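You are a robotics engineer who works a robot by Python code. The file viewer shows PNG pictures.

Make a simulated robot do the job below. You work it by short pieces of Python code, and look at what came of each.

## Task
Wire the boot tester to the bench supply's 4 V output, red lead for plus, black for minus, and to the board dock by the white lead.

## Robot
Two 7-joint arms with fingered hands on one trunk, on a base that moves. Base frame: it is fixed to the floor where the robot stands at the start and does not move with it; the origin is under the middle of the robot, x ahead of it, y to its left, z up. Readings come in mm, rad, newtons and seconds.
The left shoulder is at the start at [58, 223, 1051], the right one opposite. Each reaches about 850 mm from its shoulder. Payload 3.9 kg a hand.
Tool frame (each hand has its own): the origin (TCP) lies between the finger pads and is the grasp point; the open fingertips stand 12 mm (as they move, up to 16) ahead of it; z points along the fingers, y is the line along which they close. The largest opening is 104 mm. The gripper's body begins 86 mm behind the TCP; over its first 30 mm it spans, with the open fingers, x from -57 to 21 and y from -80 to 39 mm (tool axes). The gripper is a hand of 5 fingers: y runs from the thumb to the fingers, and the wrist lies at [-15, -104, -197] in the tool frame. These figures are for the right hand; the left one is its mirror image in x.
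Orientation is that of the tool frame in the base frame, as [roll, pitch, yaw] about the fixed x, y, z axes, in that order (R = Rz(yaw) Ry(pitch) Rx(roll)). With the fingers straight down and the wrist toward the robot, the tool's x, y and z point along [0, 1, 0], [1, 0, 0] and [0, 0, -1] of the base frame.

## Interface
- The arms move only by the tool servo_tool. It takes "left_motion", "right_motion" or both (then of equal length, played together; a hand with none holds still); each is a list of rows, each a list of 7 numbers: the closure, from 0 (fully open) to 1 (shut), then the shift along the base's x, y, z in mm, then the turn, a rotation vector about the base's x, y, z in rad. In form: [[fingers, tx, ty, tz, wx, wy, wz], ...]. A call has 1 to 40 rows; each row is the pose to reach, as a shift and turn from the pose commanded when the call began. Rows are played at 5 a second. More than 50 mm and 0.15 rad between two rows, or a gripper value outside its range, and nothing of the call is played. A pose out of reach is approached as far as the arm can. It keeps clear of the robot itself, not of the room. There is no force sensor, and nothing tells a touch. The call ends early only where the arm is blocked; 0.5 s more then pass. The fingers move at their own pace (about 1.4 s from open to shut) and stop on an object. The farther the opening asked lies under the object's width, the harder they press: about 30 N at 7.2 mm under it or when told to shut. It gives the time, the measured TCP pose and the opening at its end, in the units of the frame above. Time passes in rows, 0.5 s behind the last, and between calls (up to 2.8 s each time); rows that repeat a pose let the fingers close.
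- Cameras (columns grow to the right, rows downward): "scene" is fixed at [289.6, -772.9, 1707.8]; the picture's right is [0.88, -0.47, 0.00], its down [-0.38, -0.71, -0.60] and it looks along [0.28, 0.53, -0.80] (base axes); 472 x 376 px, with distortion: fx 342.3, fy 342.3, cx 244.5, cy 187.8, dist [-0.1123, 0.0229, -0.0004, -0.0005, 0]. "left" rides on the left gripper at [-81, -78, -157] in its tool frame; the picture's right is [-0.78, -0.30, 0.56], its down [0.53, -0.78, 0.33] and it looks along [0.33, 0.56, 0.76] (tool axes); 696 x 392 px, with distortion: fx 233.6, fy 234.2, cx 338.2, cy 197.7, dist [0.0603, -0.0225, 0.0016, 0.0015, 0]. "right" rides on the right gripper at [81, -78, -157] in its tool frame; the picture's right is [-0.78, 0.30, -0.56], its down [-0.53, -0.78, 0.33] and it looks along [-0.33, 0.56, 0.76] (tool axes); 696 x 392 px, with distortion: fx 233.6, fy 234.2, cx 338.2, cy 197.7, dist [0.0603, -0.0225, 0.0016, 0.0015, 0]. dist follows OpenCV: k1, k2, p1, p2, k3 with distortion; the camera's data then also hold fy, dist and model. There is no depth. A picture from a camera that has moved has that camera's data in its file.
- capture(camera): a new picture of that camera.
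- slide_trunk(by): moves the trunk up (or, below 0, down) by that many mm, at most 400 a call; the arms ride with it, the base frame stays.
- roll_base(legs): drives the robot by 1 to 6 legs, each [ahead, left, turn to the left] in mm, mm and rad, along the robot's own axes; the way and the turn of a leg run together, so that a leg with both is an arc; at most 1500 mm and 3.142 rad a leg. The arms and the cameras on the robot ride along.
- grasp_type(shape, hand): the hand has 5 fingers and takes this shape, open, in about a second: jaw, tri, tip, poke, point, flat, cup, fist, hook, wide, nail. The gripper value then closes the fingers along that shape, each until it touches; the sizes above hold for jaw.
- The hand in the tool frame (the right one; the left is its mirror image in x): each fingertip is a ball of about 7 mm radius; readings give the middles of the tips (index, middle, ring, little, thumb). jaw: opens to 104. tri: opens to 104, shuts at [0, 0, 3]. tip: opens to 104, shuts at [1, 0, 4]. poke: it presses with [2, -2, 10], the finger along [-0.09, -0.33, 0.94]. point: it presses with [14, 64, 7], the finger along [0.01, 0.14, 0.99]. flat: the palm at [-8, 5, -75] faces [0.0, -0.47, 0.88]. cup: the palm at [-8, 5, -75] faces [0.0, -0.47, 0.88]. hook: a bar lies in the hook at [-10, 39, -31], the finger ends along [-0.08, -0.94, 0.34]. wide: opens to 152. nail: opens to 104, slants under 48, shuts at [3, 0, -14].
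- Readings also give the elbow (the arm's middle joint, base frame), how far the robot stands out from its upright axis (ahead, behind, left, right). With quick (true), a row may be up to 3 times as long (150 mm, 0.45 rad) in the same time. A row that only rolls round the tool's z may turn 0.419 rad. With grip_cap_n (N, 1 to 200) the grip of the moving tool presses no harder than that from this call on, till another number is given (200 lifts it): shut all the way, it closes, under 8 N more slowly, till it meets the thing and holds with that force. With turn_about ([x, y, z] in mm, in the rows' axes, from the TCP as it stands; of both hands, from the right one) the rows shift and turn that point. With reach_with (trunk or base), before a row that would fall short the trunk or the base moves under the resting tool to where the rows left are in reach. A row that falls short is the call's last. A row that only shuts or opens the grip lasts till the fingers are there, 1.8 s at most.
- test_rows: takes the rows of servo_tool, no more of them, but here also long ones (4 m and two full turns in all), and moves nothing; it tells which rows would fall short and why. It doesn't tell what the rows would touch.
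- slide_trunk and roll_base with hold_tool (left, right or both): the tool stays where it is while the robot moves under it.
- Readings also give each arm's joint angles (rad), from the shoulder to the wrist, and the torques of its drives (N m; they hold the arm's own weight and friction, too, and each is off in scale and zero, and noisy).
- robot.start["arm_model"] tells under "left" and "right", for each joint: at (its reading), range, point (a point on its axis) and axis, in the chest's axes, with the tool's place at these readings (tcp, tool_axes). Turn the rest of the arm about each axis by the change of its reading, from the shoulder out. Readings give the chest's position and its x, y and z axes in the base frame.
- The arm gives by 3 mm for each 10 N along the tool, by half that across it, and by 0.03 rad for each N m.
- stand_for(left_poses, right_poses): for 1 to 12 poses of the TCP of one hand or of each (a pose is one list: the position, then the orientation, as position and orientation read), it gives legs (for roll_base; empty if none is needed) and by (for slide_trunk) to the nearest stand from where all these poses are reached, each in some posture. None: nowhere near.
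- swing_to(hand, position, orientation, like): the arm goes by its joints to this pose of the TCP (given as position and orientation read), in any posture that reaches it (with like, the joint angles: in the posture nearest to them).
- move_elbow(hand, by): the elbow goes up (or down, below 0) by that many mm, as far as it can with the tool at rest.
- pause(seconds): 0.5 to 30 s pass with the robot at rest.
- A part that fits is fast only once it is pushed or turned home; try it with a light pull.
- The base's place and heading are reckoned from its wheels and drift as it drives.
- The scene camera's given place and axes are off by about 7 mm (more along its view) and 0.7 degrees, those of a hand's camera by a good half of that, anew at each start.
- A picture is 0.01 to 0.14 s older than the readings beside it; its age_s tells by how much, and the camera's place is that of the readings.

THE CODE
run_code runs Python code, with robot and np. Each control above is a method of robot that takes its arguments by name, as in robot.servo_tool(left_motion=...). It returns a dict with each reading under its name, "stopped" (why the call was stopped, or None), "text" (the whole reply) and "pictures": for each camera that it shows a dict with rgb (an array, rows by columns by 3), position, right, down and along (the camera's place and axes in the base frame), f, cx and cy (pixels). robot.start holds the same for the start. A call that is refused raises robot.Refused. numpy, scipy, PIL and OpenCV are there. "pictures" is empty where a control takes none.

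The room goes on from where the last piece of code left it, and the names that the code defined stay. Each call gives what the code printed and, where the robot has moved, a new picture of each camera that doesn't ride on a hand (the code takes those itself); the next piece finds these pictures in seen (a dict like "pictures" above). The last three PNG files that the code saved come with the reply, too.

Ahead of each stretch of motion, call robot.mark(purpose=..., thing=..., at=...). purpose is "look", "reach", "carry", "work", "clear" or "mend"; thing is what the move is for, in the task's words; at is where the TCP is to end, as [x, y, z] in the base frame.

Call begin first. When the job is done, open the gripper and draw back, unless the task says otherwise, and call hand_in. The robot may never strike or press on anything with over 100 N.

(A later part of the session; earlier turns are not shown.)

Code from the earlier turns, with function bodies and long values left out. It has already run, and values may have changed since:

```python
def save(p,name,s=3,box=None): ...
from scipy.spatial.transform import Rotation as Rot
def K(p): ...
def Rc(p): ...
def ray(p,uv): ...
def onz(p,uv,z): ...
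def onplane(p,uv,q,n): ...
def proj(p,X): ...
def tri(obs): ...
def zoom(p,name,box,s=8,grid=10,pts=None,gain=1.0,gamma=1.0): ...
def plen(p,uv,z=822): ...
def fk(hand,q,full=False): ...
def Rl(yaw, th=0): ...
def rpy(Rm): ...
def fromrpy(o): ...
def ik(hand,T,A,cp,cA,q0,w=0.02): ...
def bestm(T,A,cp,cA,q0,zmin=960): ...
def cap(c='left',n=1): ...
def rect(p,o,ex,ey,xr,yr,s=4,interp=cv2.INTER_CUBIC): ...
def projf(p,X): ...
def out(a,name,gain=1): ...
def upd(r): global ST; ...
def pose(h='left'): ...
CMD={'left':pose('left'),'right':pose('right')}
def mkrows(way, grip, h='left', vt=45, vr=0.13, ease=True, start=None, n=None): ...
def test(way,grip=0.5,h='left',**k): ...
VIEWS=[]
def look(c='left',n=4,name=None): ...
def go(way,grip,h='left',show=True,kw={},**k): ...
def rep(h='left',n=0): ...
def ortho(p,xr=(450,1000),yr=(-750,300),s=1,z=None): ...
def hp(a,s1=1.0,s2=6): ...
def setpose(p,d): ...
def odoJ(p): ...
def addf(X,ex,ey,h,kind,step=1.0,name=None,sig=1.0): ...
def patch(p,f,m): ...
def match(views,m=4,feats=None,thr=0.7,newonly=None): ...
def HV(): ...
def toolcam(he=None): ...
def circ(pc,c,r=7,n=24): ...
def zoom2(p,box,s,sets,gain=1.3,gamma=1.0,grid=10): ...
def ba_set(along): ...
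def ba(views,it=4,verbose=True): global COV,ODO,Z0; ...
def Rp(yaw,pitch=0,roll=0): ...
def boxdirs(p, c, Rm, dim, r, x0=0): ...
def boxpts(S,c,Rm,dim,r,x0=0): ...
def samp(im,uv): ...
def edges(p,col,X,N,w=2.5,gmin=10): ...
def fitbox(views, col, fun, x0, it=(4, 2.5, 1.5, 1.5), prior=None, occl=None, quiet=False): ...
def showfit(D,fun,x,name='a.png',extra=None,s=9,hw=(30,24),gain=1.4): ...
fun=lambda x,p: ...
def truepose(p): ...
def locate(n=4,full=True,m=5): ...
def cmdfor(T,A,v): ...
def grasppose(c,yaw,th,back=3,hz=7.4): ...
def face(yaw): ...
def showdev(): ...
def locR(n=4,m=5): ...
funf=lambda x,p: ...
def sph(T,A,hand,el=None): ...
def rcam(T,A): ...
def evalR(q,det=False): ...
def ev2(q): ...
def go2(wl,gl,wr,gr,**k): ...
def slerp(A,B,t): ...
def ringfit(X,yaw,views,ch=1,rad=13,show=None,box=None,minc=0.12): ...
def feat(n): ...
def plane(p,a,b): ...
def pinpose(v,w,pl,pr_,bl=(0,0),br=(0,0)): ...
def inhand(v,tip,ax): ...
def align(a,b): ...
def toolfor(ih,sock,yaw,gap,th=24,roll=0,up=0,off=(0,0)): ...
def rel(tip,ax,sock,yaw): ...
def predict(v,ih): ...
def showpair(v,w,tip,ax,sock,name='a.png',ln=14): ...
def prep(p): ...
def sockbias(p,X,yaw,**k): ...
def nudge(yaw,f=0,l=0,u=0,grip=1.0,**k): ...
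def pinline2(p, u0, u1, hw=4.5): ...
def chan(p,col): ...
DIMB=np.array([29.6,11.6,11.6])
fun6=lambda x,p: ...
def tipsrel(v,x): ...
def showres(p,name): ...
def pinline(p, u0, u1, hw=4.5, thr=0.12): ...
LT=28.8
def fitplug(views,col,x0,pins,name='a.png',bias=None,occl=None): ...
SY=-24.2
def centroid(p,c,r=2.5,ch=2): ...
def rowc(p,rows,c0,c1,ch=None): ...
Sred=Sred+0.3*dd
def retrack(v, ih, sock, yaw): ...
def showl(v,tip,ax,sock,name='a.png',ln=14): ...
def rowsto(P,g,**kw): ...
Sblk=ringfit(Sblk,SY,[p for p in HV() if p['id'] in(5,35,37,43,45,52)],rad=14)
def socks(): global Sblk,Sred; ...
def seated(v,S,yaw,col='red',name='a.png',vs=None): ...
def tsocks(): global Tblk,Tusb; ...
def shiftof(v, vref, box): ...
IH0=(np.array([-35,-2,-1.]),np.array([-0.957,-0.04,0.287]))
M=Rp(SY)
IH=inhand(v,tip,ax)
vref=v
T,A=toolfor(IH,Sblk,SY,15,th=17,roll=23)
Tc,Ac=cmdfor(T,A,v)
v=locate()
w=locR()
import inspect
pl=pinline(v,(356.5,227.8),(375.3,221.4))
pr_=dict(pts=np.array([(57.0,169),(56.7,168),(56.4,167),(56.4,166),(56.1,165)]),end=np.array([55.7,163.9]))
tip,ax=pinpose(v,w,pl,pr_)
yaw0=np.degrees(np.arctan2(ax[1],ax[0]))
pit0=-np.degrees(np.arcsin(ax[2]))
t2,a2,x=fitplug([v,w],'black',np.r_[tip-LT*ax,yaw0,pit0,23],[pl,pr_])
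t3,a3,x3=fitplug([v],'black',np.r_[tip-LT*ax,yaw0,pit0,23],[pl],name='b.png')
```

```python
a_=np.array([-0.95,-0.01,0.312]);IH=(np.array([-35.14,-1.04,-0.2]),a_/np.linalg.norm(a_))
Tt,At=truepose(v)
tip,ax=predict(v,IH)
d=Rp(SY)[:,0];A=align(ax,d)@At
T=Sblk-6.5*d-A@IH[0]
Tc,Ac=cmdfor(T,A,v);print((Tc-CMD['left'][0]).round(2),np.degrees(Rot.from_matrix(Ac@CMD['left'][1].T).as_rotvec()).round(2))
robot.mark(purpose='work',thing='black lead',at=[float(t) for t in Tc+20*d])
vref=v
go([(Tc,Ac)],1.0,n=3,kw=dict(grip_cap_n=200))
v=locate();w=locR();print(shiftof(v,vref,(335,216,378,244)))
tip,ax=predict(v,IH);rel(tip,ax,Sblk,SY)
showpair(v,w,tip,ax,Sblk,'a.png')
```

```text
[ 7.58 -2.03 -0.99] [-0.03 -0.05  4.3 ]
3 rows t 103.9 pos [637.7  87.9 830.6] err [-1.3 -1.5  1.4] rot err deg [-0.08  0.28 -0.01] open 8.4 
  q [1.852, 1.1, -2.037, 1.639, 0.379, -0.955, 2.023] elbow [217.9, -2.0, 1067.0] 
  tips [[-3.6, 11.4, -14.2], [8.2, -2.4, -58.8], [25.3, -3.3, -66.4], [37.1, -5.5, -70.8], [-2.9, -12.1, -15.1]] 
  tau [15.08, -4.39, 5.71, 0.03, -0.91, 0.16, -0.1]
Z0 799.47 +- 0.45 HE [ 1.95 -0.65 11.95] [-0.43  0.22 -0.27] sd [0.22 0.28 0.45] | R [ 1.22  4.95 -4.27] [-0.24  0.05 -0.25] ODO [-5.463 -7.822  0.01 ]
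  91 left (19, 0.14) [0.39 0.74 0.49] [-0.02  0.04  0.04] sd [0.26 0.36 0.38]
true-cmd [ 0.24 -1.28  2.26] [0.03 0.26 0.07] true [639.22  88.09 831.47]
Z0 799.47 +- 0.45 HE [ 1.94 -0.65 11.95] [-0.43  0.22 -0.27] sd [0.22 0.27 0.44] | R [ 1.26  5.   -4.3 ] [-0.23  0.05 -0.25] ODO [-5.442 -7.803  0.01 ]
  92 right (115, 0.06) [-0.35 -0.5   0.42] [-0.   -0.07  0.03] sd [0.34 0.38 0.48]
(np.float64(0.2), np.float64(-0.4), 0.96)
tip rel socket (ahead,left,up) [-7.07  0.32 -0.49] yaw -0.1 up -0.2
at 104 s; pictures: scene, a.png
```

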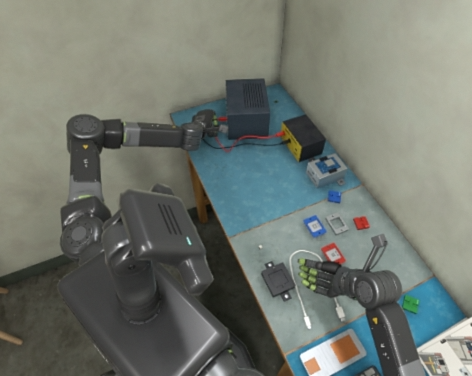

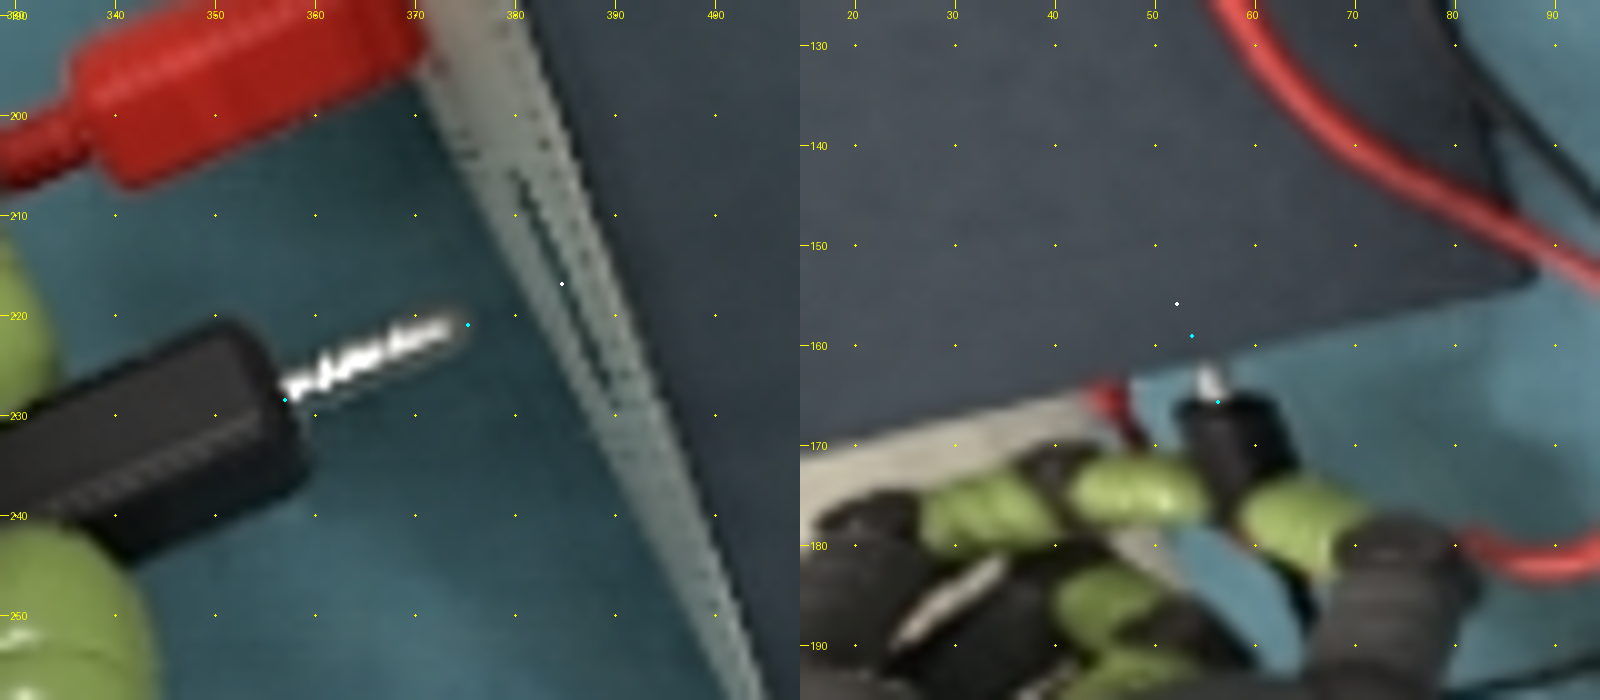

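```python
a,b=projf(v,[tip-14*ax,tip]);pl=pinline(v,a,b);print(pl['end'],b,pl['pts'][0])
rc=rowc(w,[162,163,164],52,59);print(rc)
def fitplug2(views,col,x0,pl,rc,name='a.png'):
    f=lambda x,p:(x[:3],Rp(*x[3:6]),x[6:9],2.0)
    def prior(x):
        r=[(x[6:9]-DIMB)/0.5*0.25,[(x[5]-x0[5])/10*.25]];ax=Rp(*x[3:6])[:,0]
        a,b=projf(views[0],[x[:3]+15*ax,x[:3]+LT*ax]);d=(b-a)/np.linalg.norm(b-a);n=np.array([-d[1],d[0]])
        r+=[(pl['pts']-a)@n*0.9,[(pl['end']-b)@d*0.7]]
        a,b=projf(views[1],[x[:3]+15*ax,x[:3]+LT*ax]);d=(b-a)/np.linalg.norm(b-a);n=np.array([-d[1],d[0]])
        r+=[(rc-a)@n*0.9]
        return np.concatenate(r)
    x,D=fitbox(views,col,f,np.r_[x0,DIMB],prior=prior,it=(3,2,1.5,1.5))
    showfit(D,f,x,name,[[15,0,0],[22,0,0],[LT,0,0]],s=11,hw=(36,26));ax=Rp(*x[3:6])[:,0];print(x.round(2))
    return x[:3]+LT*ax,ax,x
t2,a2,x=fitplug2([v,w],'black',np.r_[tip-LT*ax,SY,0,28],pl,rc);rel(t2,a2,Sblk,SY);print(inhand(v,t2,a2))
t3,a3=retrack(v,IH,Sblk,SY);rel(t3,a3,Sblk,SY)
```

```text
[375.796 220.234] [375.333 220.952] [361.342 225.938]
[[ 54.867 162.   ]
 [ 54.9   163.   ]
 [ 55.27  164.   ]]
n [22, 14] med 0.08 sd [0.12 0.45 0.37 1.9  1.7  4.15 0.29 0.35 0.44]
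[641.82  81.52 841.31 -22.2    0.57  28.63  28.64  11.51  11.54]
tip rel socket (ahead,left,up) [-6.61  1.41 -0.8 ] yaw 2.0 up -0.6
(array([-35.364,  -0.167,   0.623]), array([-0.943,  0.02 ,  0.331]))
pixel shift [ 0.46 -0.72] w 5.3
tip rel socket (ahead,left,up) [-6.56  0.83 -0.49] yaw -1.2 up -0.2
at 104 s; pictures: a.png
```

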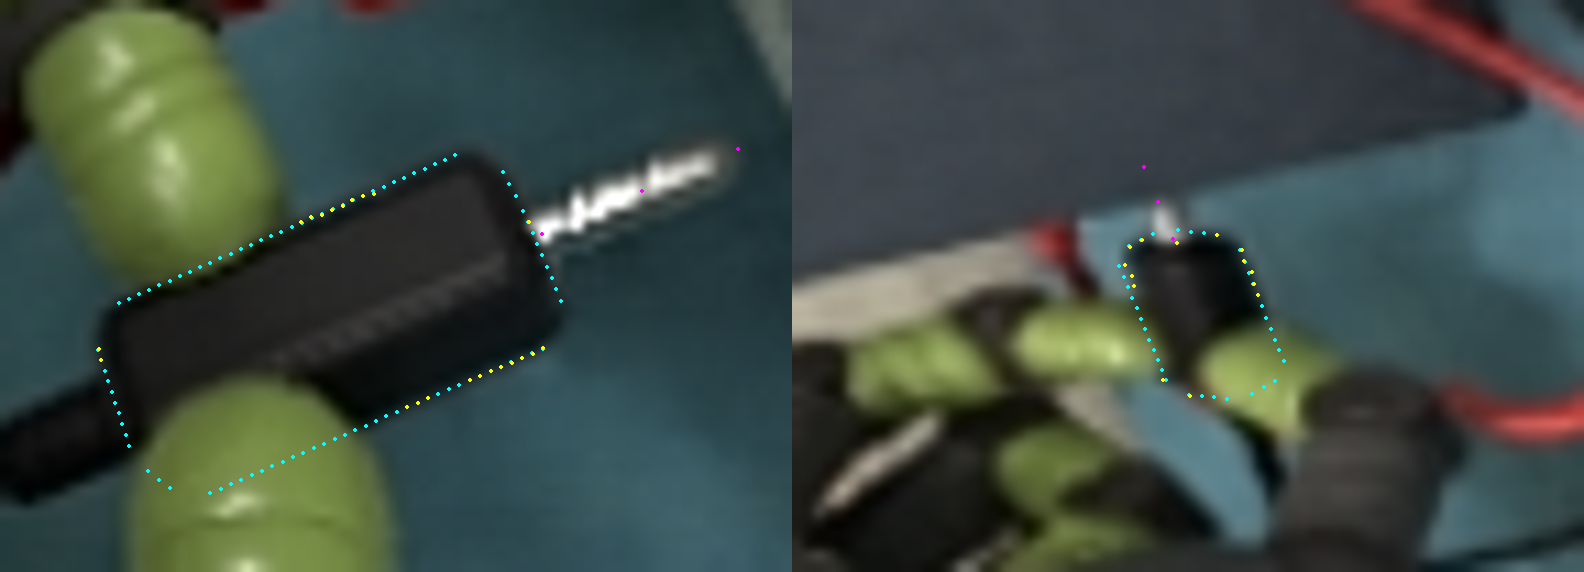

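```python
IH=(inhand(v,Sblk+Rp(SY)@[-6.7,0.75,-0.5],a3)[0],IH[1]);vref=v
nudge(SY,6.0,-0.7,0.5,n=2)
v=locate();w=locR();print(shiftof(v,vref,(335,216,378,244)))
tip,ax=predict(v,IH);rel(tip,ax,Sblk,SY)
showpair(v,w,tip,ax,Sblk,'a.png')
```

```text
2 rows t 104.7 pos [643.   85.9 831.6] err [-1.2 -0.4  1.9] rot err deg [-0.08  0.28 -0.01] open 8.4 
  q [1.848, 1.084, -2.033, 1.632, 0.382, -0.962, 2.025] elbow [221.5, -2.8, 1066.2] 
  tips [[-3.6, 11.4, -14.2], [8.2, -2.4, -58.8], [25.3, -3.3, -66.4], [37.1, -5.5, -70.8], [-2.9, -12.1, -15.1]] 
  tau [14.12, -4.2, 5.76, 0.38, -0.87, 0.29, 0.0]
Z0 799.46 +- 0.44 HE [ 1.96 -0.67 11.93] [-0.43  0.22 -0.28] sd [0.22 0.27 0.43] | R [ 1.28  5.   -4.33] [-0.23  0.05 -0.26] ODO [-5.471 -7.784  0.01 ]
  93 left (18, 0.1) [ 0.64 -0.39  0.33] [-0.03 -0.02  0.06] sd [0.25 0.35 0.37]
true-cmd [-0.18 -1.49  1.89] [-0.01  0.24  0.12] true [643.99  84.78 831.6 ]
Z0 799.45 +- 0.44 HE [ 1.96 -0.67 11.93] [-0.43  0.22 -0.28] sd [0.22 0.27 0.43] | R [ 1.31  5.03 -4.34] [-0.23  0.05 -0.26] ODO [-5.46  -7.771  0.01 ]
  94 right (116, 0.07) [-0.32 -0.43  0.35] [-0.   -0.06  0.04] sd [0.34 0.37 0.47]
(np.float64(0.0), np.float64(0.0), 0.96)
tip rel socket (ahead,left,up) [-1.02 -0.3  -0.32] yaw 0.0 up -0.1
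at 105 s; pictures: scene, a.png
```

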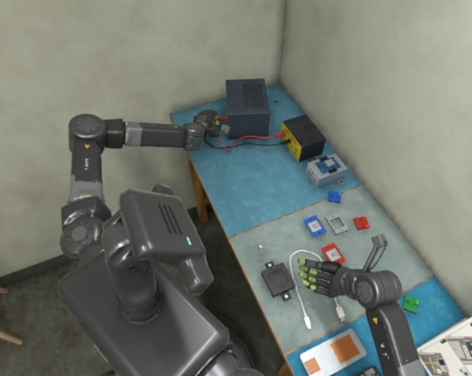

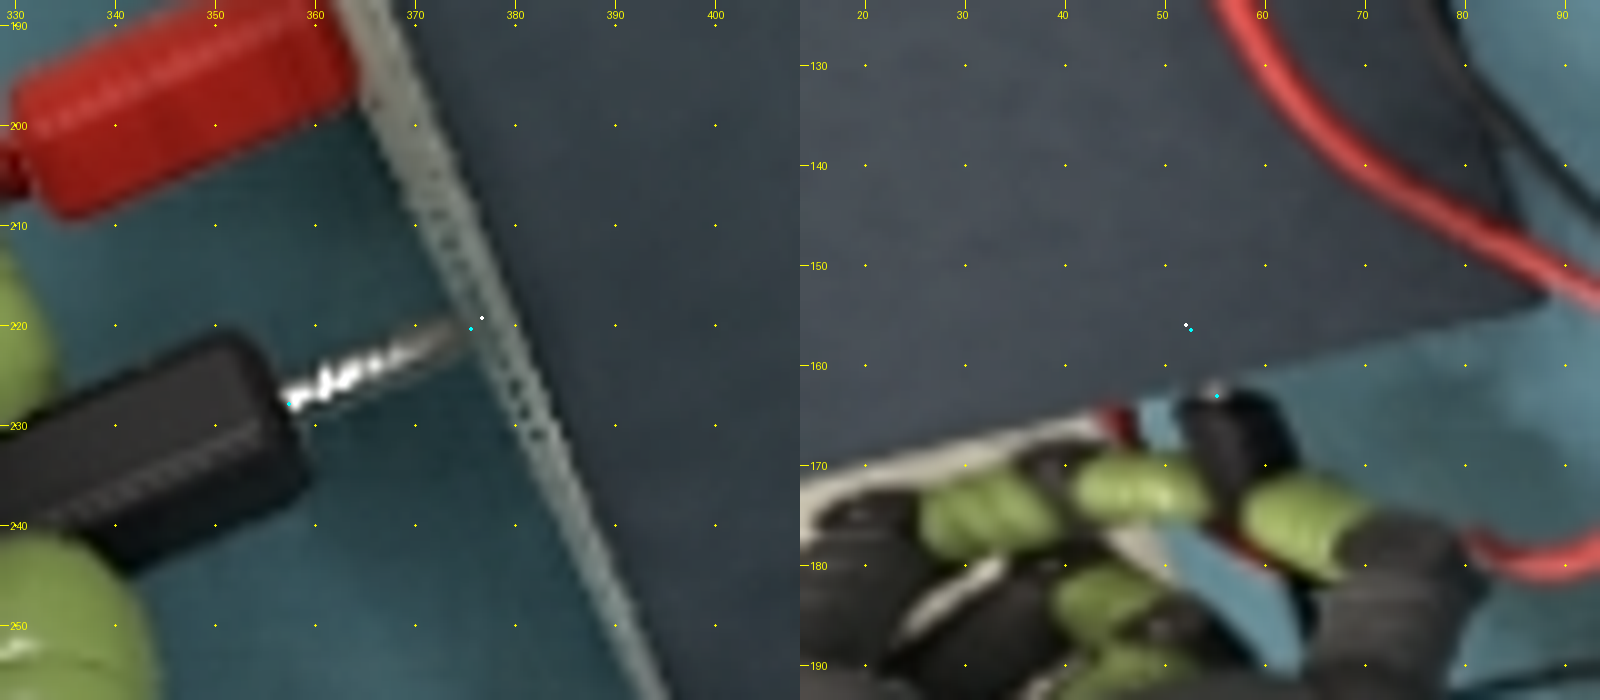

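```python
nudge(SY,5.0,0.3,0.3,n=2)
v=locate();w=locR();print(shiftof(v,vref,(335,216,362,244)))
tip,ax=predict(v,IH);rel(tip,ax,Sblk,SY)
showpair(v,w,tip,ax,Sblk,'a.png')
```

```text
2 rows t 105.3 pos [645.8  84.1 830.6] err [-3.1 -0.4  0.6] rot err deg [-0.11  0.23 -0.01] open 8.3 
  q [1.843, 1.07, -2.028, 1.62, 0.386, -0.963, 2.026] elbow [226.9, -5.8, 1067.2] 
  tips [[-3.6, 11.4, -14.2], [8.2, -2.4, -58.8], [25.3, -3.3, -66.4], [37.1, -5.5, -70.8], [-2.9, -12.1, -15.1]] 
  tau [14.73, -4.79, 6.4, 0.89, -1.03, 0.49, 0.02]
Z0 799.5 +- 0.43 HE [ 1.94 -0.71 11.85] [-0.43  0.22 -0.28] sd [0.22 0.27 0.42] | R [ 1.33  5.07 -4.42] [-0.23  0.05 -0.26] ODO [-5.44  -7.732  0.01 ]
  95 left (16, 0.1) [-0.23 -0.63  0.27] [ 0.03 -0.03  0.07] sd [0.25 0.35 0.37]
true-cmd [-0.79 -0.77  0.98] [-0.01  0.31  0.13] true [648.06  83.73 830.99]
Z0 799.5 +- 0.43 HE [ 1.94 -0.71 11.85] [-0.43  0.22 -0.28] sd [0.21 0.27 0.42] | R [ 1.36  5.1  -4.43] [-0.23  0.05 -0.26] ODO [-5.435 -7.716  0.01 ]
  96 right (119, 0.06) [-0.27 -0.45  0.3 ] [ 0.   -0.05  0.03] sd [0.34 0.37 0.46]
(np.float64(-0.4), np.float64(0.1), 0.96)
tip rel socket (ahead,left,up) [ 3.13  0.41 -0.96] yaw 0.0 up -0.2
at 105 s; pictures: scene, a.png
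```

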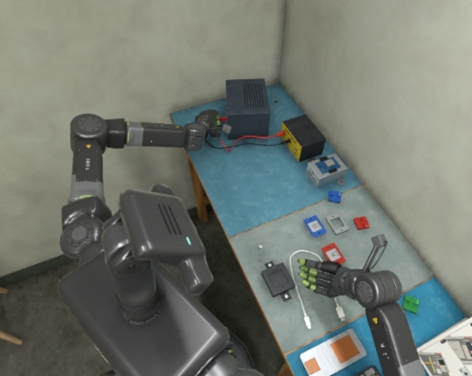

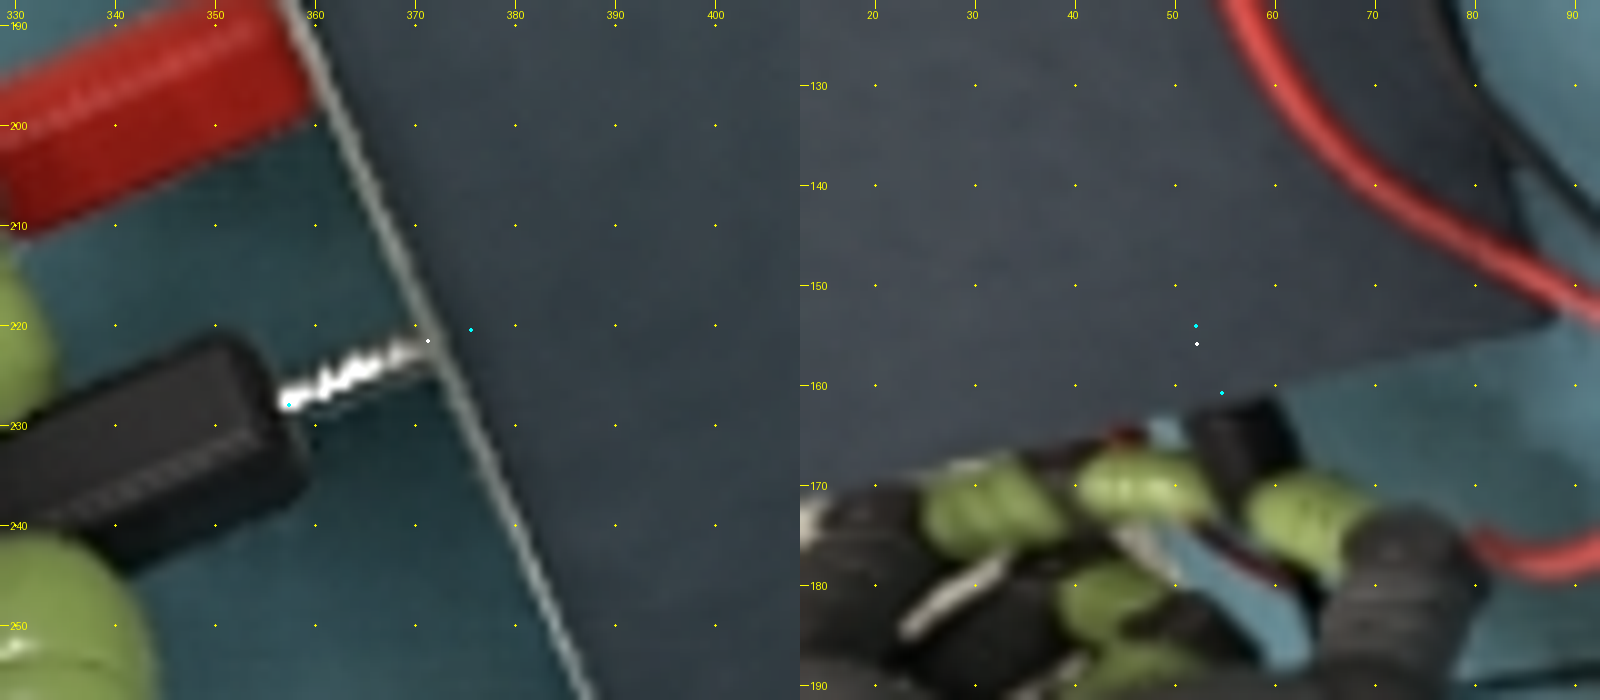

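```python
nudge(SY,10.5,-1.5,0.0,n=3)
v=locate();w=locR();print(shiftof(v,vref,(333,216,352,244)))
tip,ax=predict(v,IH);rel(tip,ax,Sblk,SY)
showpair(v,w,tip,ax,Sblk,'a.png',ln=44)
```

```text
3 rows t 106.3 pos [653.4  82.1 831.9] err [-4.4  3.3  1.9] rot err deg [-0.11  0.23  0.56] open 7.7 
  q [1.836, 1.042, -2.019, 1.597, 0.396, -0.976, 2.028] elbow [237.2, -8.3, 1064.7] 
  tips [[-3.6, 11.4, -14.2], [8.2, -2.4, -58.8], [25.1, -3.7, -65.4], [37.1, -5.5, -70.8], [-0.4, -11.4, -16.0]] 
  tau [15.58, -8.69, 6.78, 3.0, -1.19, 2.04, 0.14]
Z0 799.57 +- 0.43 HE [ 1.94 -0.75 11.75] [-0.43  0.22 -0.27] sd [0.21 0.27 0.42] | R [ 1.39  5.16 -4.52] [-0.22  0.05 -0.26] ODO [-5.424 -7.687  0.01 ]
  97 left (18, 0.11) [ 0.27 -0.94  0.05] [0.04 0.06 0.01] sd [0.25 0.34 0.37]
true-cmd [-2.81  2.74  1.65] [-0.08  0.22  0.47] true [655.01  81.56 831.66]
Z0 799.56 +- 0.43 HE [ 1.94 -0.75 11.76] [-0.43  0.22 -0.27] sd [0.21 0.27 0.41] | R [ 1.31  5.1  -4.45] [-0.23  0.06 -0.25] ODO [-5.469 -7.766  0.01 ]
  98 right (117, 0.08) [ 0.56  1.3  -0.58] [-0.11  0.07 -0.02] sd [0.34 0.36 0.46]
(np.float64(-1.5), np.float64(0.8), 0.88)
tip rel socket (ahead,left,up) [10.37  1.48 -0.23] yaw 0.4 up -0.1
at 106 s; pictures: scene, a.png
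```

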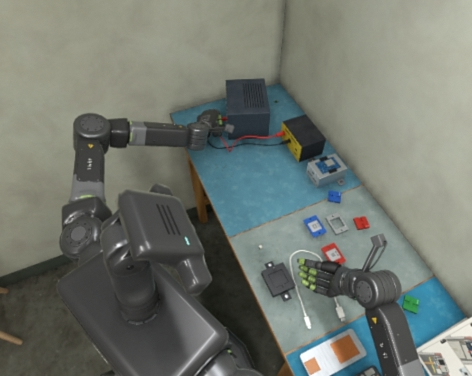

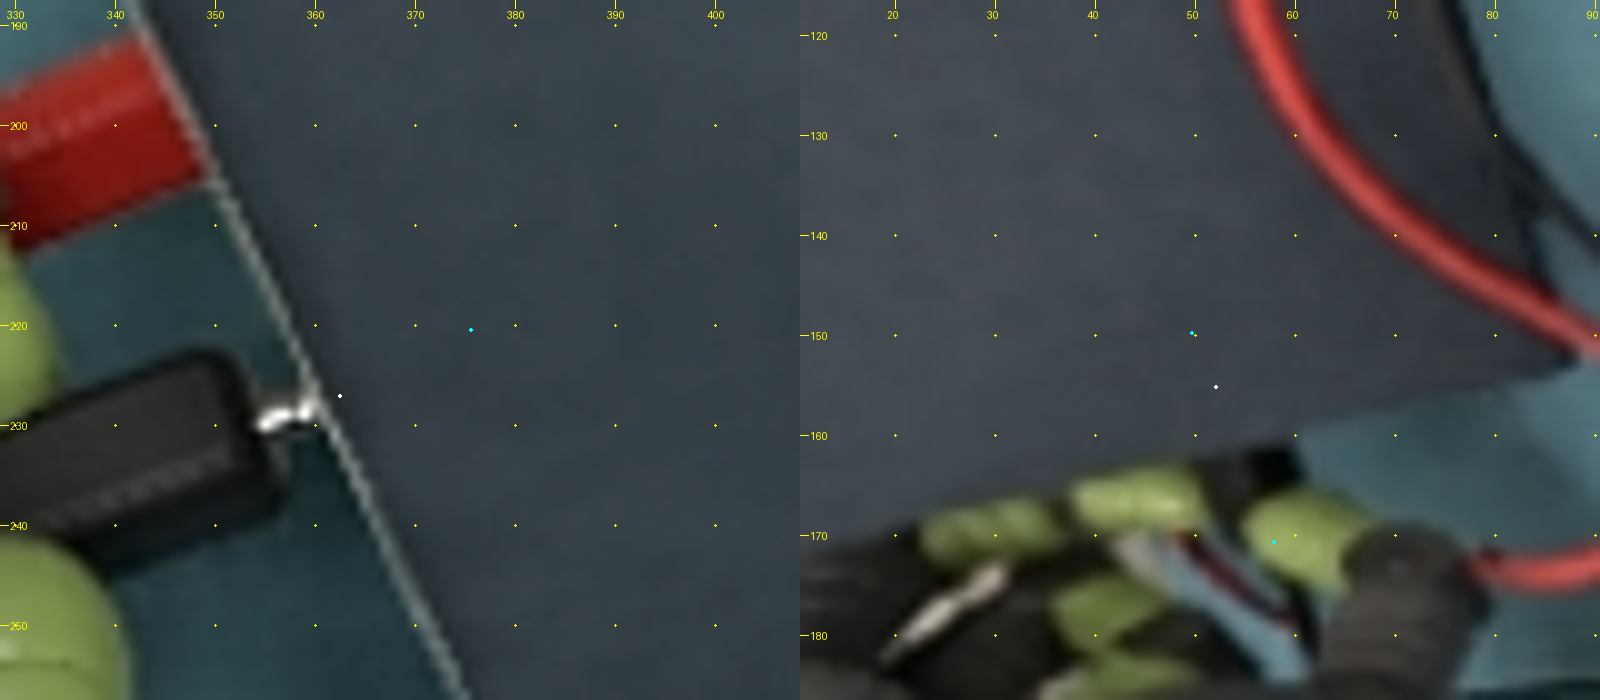

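```python
nudge(SY,9.0,-0.8,0.0,n=3)
v=locate();w=locR();print(shiftof(v,vref,(325,216,345,244)))
tip,ax=predict(v,IH);rel(tip,ax,Sblk,SY)
showpair(v,w,Sblk,ax,Sblk,'a.png',ln=30);save(v,'b.png',4,(240,150,420,290))
```

```text
3 rows t 107.4 pos [659.4  78.7 833.5] err [-6.3  4.3  3.5] rot err deg [-0.17  0.13  0.62] open 6.3 
  q [1.829, 1.023, -2.011, 1.588, 0.4, -0.988, 2.033] elbow [242.9, -10.4, 1062.5] 
  tips [[-3.1, 12.3, -12.6], [8.2, -2.4, -58.8], [25.1, -3.7, -65.4], [37.1, -5.5, -70.8], [2.0, -10.5, -15.7]] 
  tau [15.76, -10.8, 7.66, 3.26, -1.17, 2.59, 0.01]
Z0 799.54 +- 0.42 HE [ 1.94 -0.75 11.77] [-0.43  0.22 -0.27] sd [0.21 0.27 0.41] | R [ 1.31  5.09 -4.43] [-0.22  0.06 -0.26] ODO [-5.491 -7.788  0.01 ]
  99 left (16, 0.09) [0.07 0.03 0.4 ] [-0.03  0.01 -0.  ] sd [0.25 0.34 0.37]
true-cmd [-4.65  3.56  2.07] [-0.07  0.15  0.65] true [661.04  77.97 832.09]
Z0 799.53 +- 0.42 HE [ 1.94 -0.75 11.77] [-0.43  0.22 -0.27] sd [0.21 0.27 0.41] | R [ 1.25  5.05 -4.36] [-0.23  0.06 -0.25] ODO [-5.531 -7.855  0.01 ]
  100 right (116, 0.07) [ 0.49  1.21 -0.43] [-0.11  0.07 -0.02] sd [0.34 0.36 0.45]
(np.float64(-4.8), np.float64(1.2), 0.85)
tip rel socket (ahead,left,up) [17.36  0.78  0.23] yaw 0.5 up -0.0
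at 108 s; pictures: scene, a.png, b.png
```

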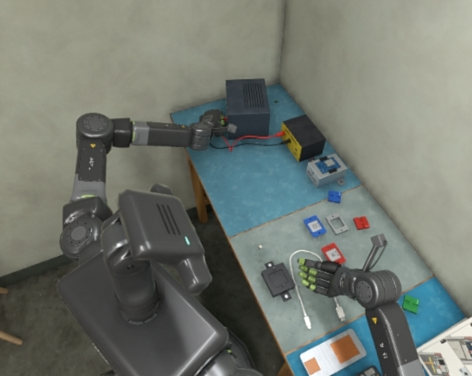

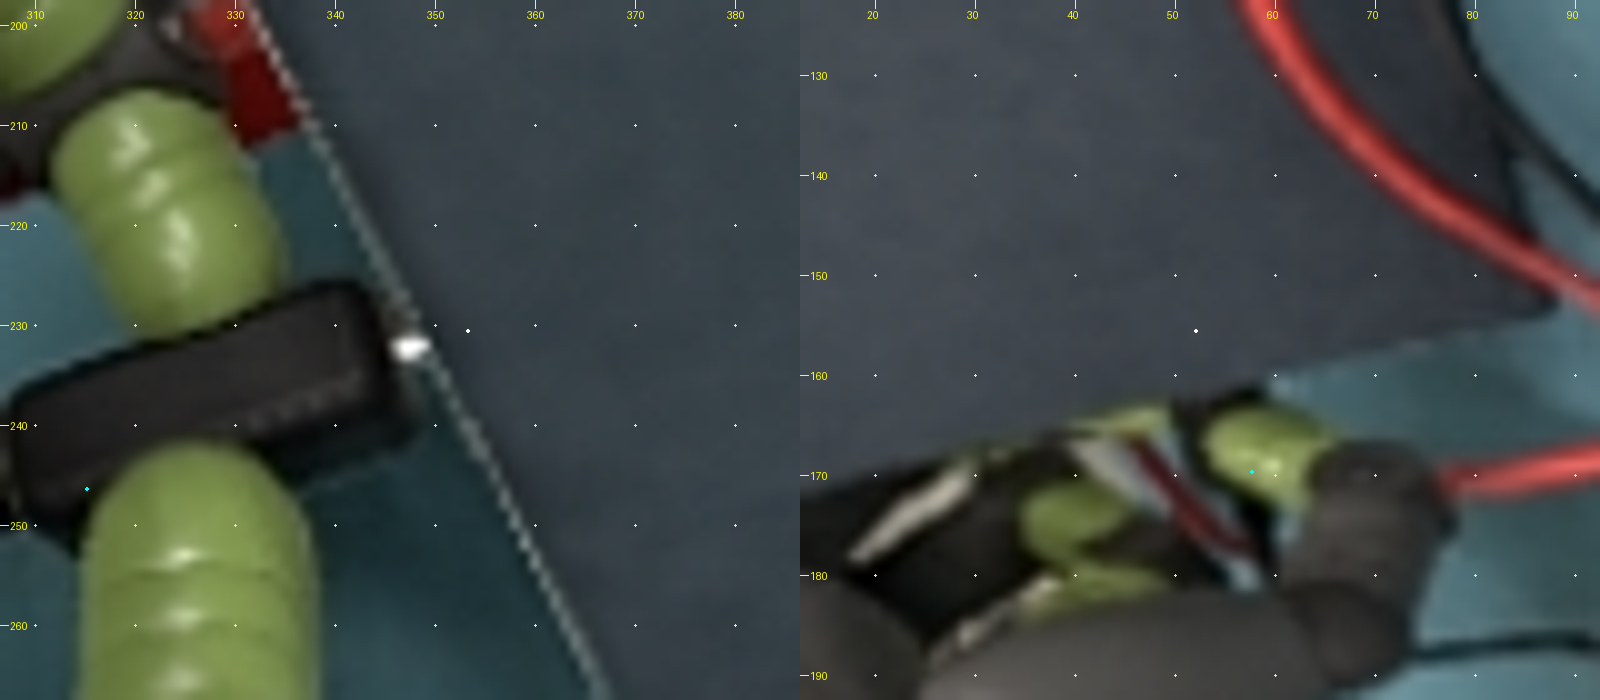

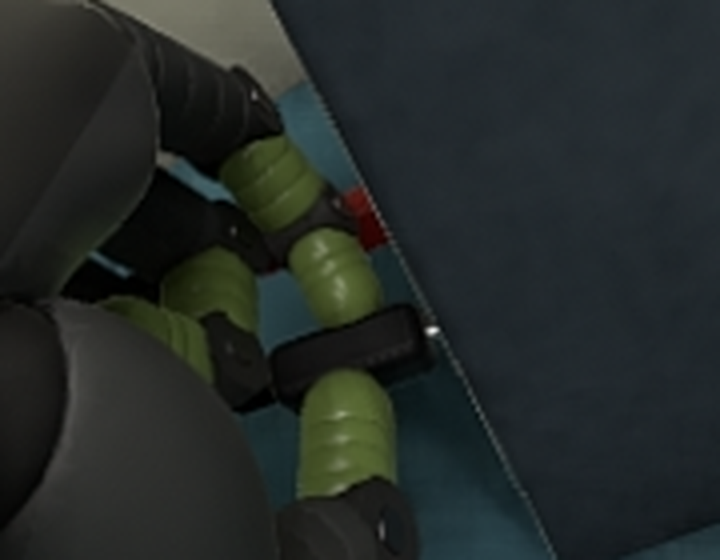

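```python
M=Rp(SY)
def fitin(vs,S,yaw,col,x0,name='a.png',occl=None):
    M=Rp(yaw)
    def f(x,p):
        R_=M@Rp(x[1],x[2],x[3]);return (S-R_[:,0]*(15+x[0]),R_,DIMB,2.0)
    x,D=fitbox(vs,col,f,x0,prior=lambda x:np.array([x[1]/20,x[2]/20,(x[3]-x0[3])/60]),occl=occl);print('gap,yaw,pitch,roll',x.round(2))
    showfit(D,f,x,name,s=12,hw=(40,30),gain=2.0);return x
x=fitin([v],Sblk,SY,'black',[6,0,0,28])
x97=fitin([VIEWS[97]],Sblk,SY,'black',[6,0,0,28],'b.png')
for p in (VIEWS[93],VIEWS[95],VIEWS[97],v):
    Tt,At=truepose(p);print(p['id'],[(M.T@(Tt+At@t-Sblk)).round(1) for t in p['tips'][[0,4,1]]])
print(M.T@(Sred-Sblk))
```

```text
n [18] med 0.07 sd [ 0.17  2.44  2.39 13.66]
gap,yaw,pitch,roll [ 5.54  0.12  3.24 19.7 ]
n [3] med 0.02 sd [ 0.49  3.9   3.35 14.8 ]
gap,yaw,pitch,roll [ 5.93 -0.31  0.38 27.16]
93 [array([-35.9,   9.2,   7.7]), array([-36.6, -12.7,  -0.9]), array([-60.8, -18.9,  37.9])]
95 [array([-31.7,   9.8,   7.1]), array([-32.4, -12.1,  -1.5]), array([-56.6, -18.2,  37.3])]
97 [array([-24.5,  10.6,   7.7]), array([-27.8, -10.7,  -0.5]), array([-49.3, -17.6,  37.9])]
99 [array([-17.6,  11.3,   7. ]), array([-22.9, -10.3,  -0.7]), array([-42.3, -18.5,  38.3])]
[-0.016 41.81   0.085]
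at 108 s; pictures: a.png, b.png
```

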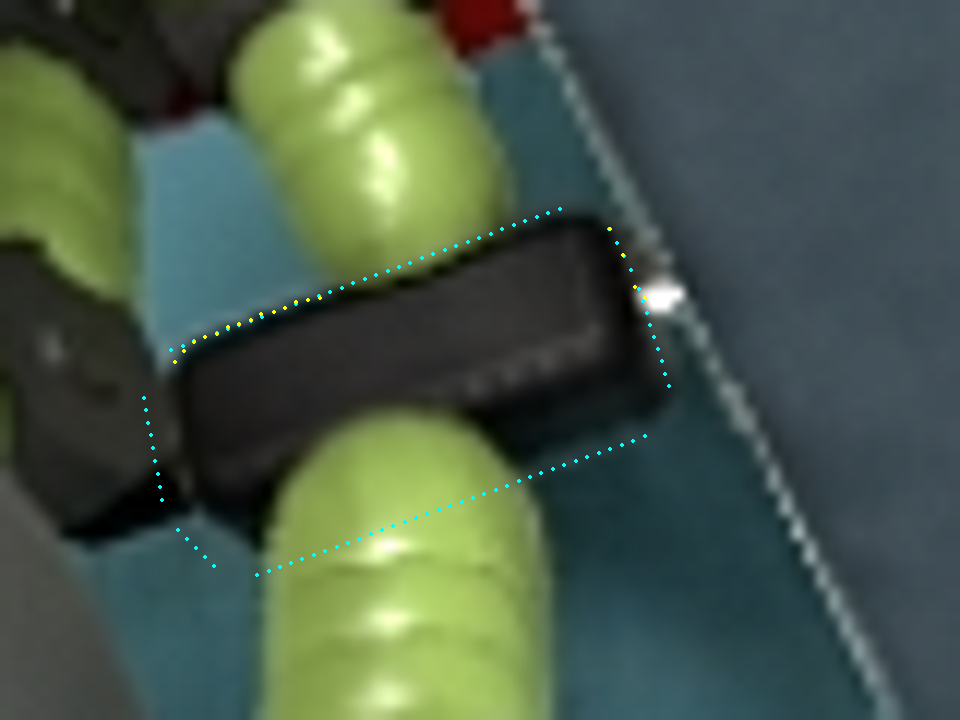

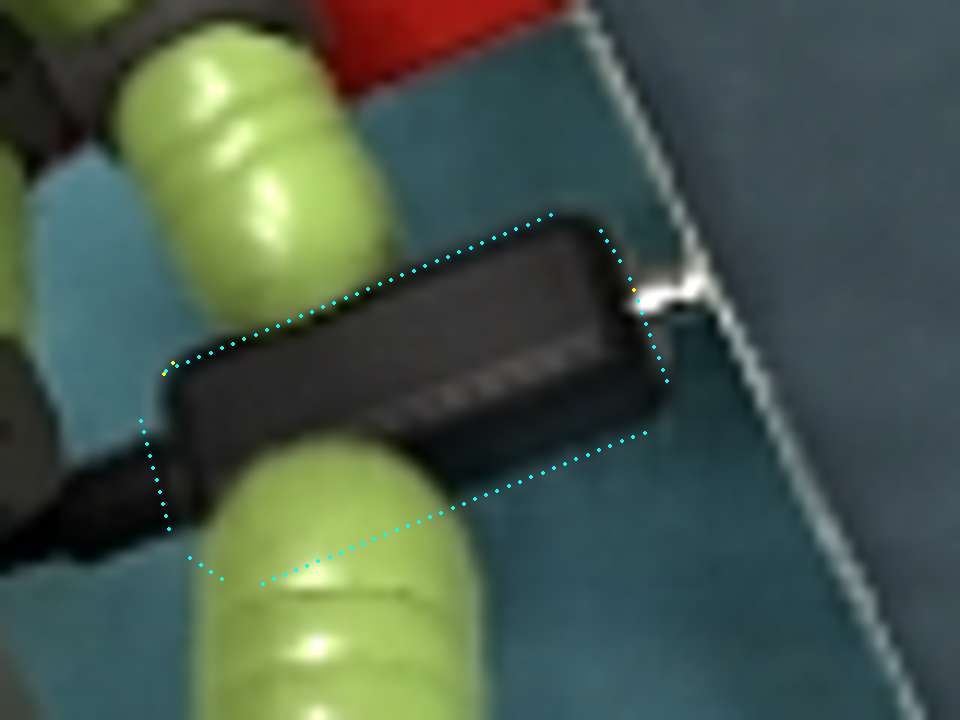

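```python
v95=VIEWS[95];Tt,At=truepose(VIEWS[93]);offs=Tt-VIEWS[93]['cmd'][0]
mid=np.array([-3.0,-0.3,-14.5])
Tg=Sblk+M@[-43.0,0,0.6]-At@mid-offs
T0=CMD['left'][0];E=T0+np.array([-7.0,5.6,0]);print((M.T@(Tg-E)).round(1))
robot.mark(purpose='mend',thing='black lead',at=[float(t) for t in Tg])
P=[E,E,E+(Tg-E)*[.3,.3,.2],E+(Tg-E)*[.75,.75,.7],Tg]
rowsto(P,[1,.85,.85,.85,.85])
v=locate();w=locR()
Tt,At=truepose(v);print([(M.T@(Tt+At@t-Sblk)).round(1) for t in v['tips'][[0,4,1]]])
x=fitin([v],Sblk,SY,'black',[5.5,0,0,22]);save(v,'b.png',4,(240,150,420,290))
```

```text
[-22.4   1.4  -2.9]
5 rows t 111.0 pos [638.7  89.2 829.2] err [-0.1 -1.3  2.1] rot err deg [-0.11  0.23 -0.01] open 15.7 
  q [1.85, 1.096, -2.039, 1.635, 0.375, -0.953, 2.028] elbow [220.1, -3.6, 1066.0] 
  tips [[-2.9, 14.9, -13.4], [8.6, -4.0, -47.1], [24.3, -7.0, -55.2], [36.3, -9.2, -62.1], [-2.9, -16.2, -15.1]] 
  tau [14.9, -4.12, 5.99, 0.1, -0.89, 0.29, -0.11]
Z0 799.59 +- 0.42 HE [ 1.94 -0.78 11.68] [-0.43  0.22 -0.27] sd [0.21 0.26 0.4 ] | R [ 1.28  5.11 -4.45] [-0.22  0.06 -0.25] ODO [-5.512 -7.814  0.01 ]
  101 left (17, 0.1) [ 0.29 -0.79 -0.28] [ 0.05  0.03 -0.06] sd [0.24 0.33 0.36]
true-cmd [ 1.21 -2.32  2.75] [-0.05  0.27  0.01] true [640.03  88.14 829.88]
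Z0 799.61 +- 0.42 HE [ 1.93 -0.8  11.66] [-0.43  0.22 -0.27] sd [0.21 0.26 0.4 ] | R [ 1.32  5.1  -4.47] [-0.22  0.06 -0.25] ODO [-5.524 -7.812  0.01 ]
  102 right (116, 0.06) [ 0.11 -0.73 -0.27] [-0.03 -0.04  0.01] sd [0.33 0.35 0.44]
[array([-41.3,  14.1,   6.4]), array([-41.6, -15.2,  -4.2]), array([-62.5, -14.5,  25.2])]
n [25] med 0.1 sd [0.45 4.05 3.65 2.97]
gap,yaw,pitch,roll [ 4.52 -2.68 -1.21 25.93]
at 111 s; pictures: scene, a.png, b.png
```

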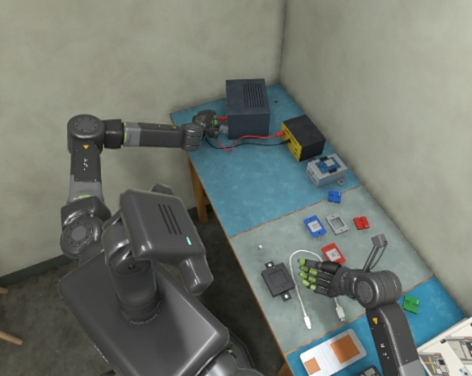

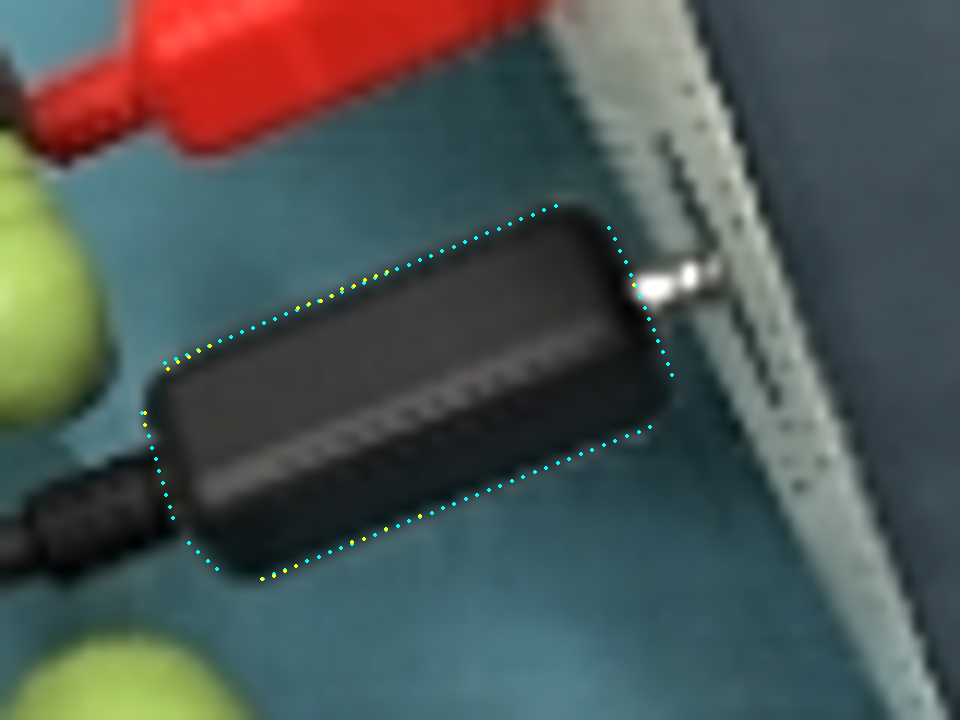

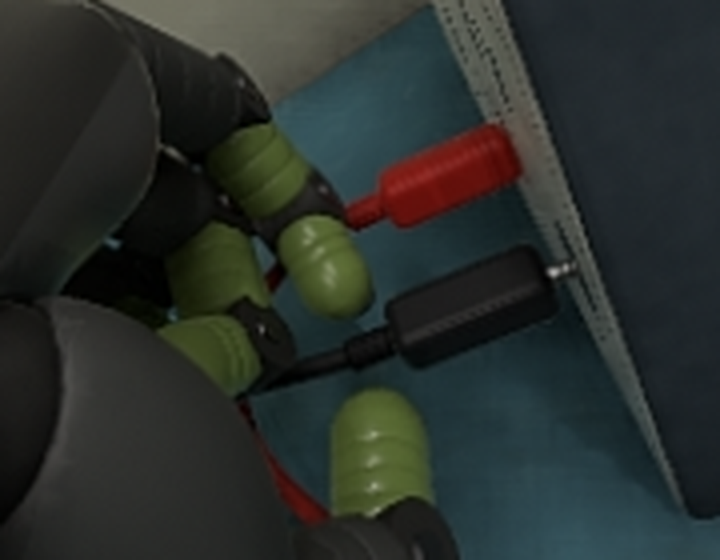

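```python
robot.mark(purpose='work',thing='black lead',at=[float(t) for t in CMD['left'][0]+M@[8,0,0]])
T0=CMD['left'][0];E=T0+M@[0,0.3,-0.4]
rowsto([E,E],[.93,1.0])
v=locate()
Tt,At=truepose(v);print([(M.T@(Tt+At@t-Sblk)).round(1) for t in v['tips'][[0,4,1]]])
x=fitin([v],Sblk,SY,'black',[5.0,0,0,25]);save(v,'b.png',5,(270,170,420,280))
```

```text
2 rows t 112.3 pos [639.8  90.4 828.6] err [ 0.8 -0.3  1.9] rot err deg [-0.03  0.25  0.12] open 1.5 
  q [1.845, 1.093, -2.039, 1.627, 0.374, -0.949, 2.03] elbow [219.8, -4.1, 1069.7] 
  tips [[-5.0, 5.3, -15.5], [7.9, -4.4, -54.8], [25.2, -7.1, -62.7], [36.5, -7.2, -67.4], [-3.0, -9.4, -14.7]] 
  tau [14.27, -4.78, 6.24, 0.7, -1.05, 0.38, -0.02]
Z0 799.65 +- 0.41 HE [ 1.93 -0.8  11.62] [-0.43  0.22 -0.27] sd [0.21 0.26 0.4 ] | R [ 1.33  5.12 -4.51] [-0.22  0.06 -0.25] ODO [-5.514 -7.817  0.01 ]
  103 left (17, 0.1) [ 0.04 -0.22 -0.67] [-0.04 -0.01 -0.14] sd [0.24 0.33 0.36]
true-cmd [ 1.69 -1.1   1.94] [0.02 0.28 0.09] true [640.64  89.64 828.67]
[array([-39.9,   5.8,   3.9]), array([-41.4,  -7.2,  -3.1]), array([-64.2, -16.3,  30.8])]
n [10] med 0.08 sd [0.37 3.65 3.29 1.94]
gap,yaw,pitch,roll [ 2.33  0.55  0.16 44.53]
at 112 s; pictures: scene, a.png, b.png
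```

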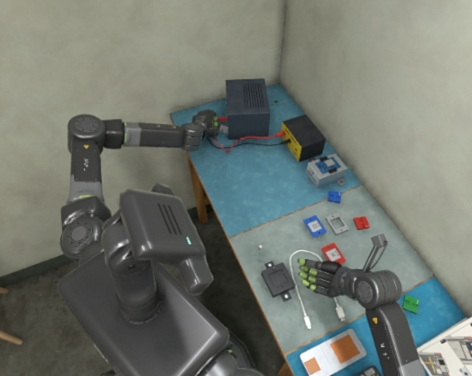

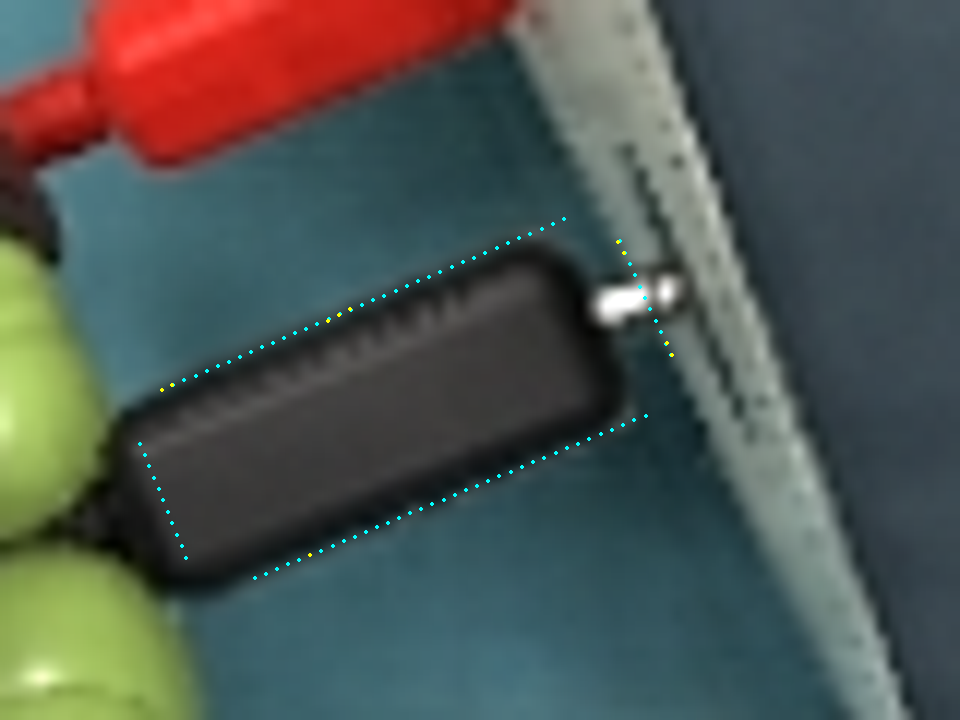

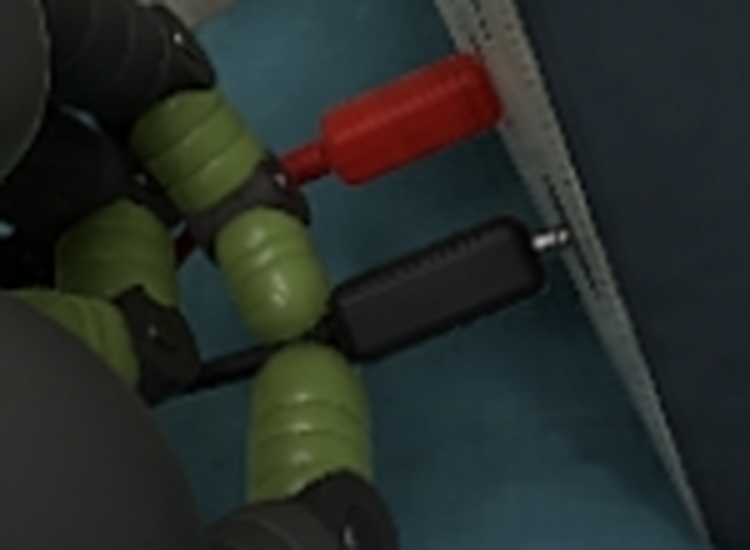

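```python
nudge(SY,13.0,-1.2,0.0,n=4)
v=locate();w=locR()
Tt,At=truepose(v);print([(M.T@(Tt+At@t-Sblk)).round(1) for t in v['tips'][[0,4,1]]])
c=np.round(projf(v,Sblk-15*M[:,0])[0]).astype(int)
zoom2(v,(c[0]-45,c[1]-40,c[0]+40,c[1]+30),11,[(projf(v,[Sblk,Sblk-30*M[:,0]+[0,0,6],Sblk-30*M[:,0],Sred]),(0,255,255))],gain=2).save('a.png');save(v,'b.png',5,(270,170,420,280))
```

```text
4 rows t 113.4 pos [641.3  90.6 827.2] err [-9.   6.3  0.5] rot err deg [-0.12  0.43  0.81] open 0.1 
  q [1.836, 1.072, -2.032, 1.609, 0.38, -0.962, 2.033] elbow [222.2, -4.7, 1063.9] 
  tips [[-4.1, 5.4, -16.1], [8.7, -1.8, -59.0], [24.8, -4.5, -65.3], [37.4, -4.8, -70.6], [-2.0, -9.1, -14.7]] 
  tau [17.2, -12.31, 9.57, 4.14, -1.59, 3.02, 0.28]
Z0 799.66 +- 0.41 HE [ 1.94 -0.79 11.62] [-0.43  0.22 -0.27] sd [0.21 0.26 0.39] | R [ 1.33  5.12 -4.51] [-0.22  0.06 -0.25] ODO [-5.507 -7.833  0.01 ]
  104 left (14, 0.15) [-0.04  0.05 -0.34] [-0.09  0.   -0.03] sd [0.24 0.33 0.36]
true-cmd [-7.69  6.05  0.78] [0.03 0.31 0.75] true [642.62  90.36 827.51]
Z0 799.68 +- 0.41 HE [ 1.92 -0.8  11.6 ] [-0.43  0.22 -0.27] sd [0.21 0.26 0.39] | R [ 1.35  5.09 -4.58] [-0.22  0.06 -0.25] ODO [-5.503 -7.835  0.01 ]
  105 right (112, 0.08) [ 1.07 -0.87  0.24] [ 0.09 -0.03 -0.05] sd [0.33 0.35 0.44]
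[array([-39.4,   7.2,   3.1]), array([-40.7,  -5.4,  -4.4]), array([-64.5, -14.3,  34.1])]
at 113 s; pictures: scene, a.png, b.png
```

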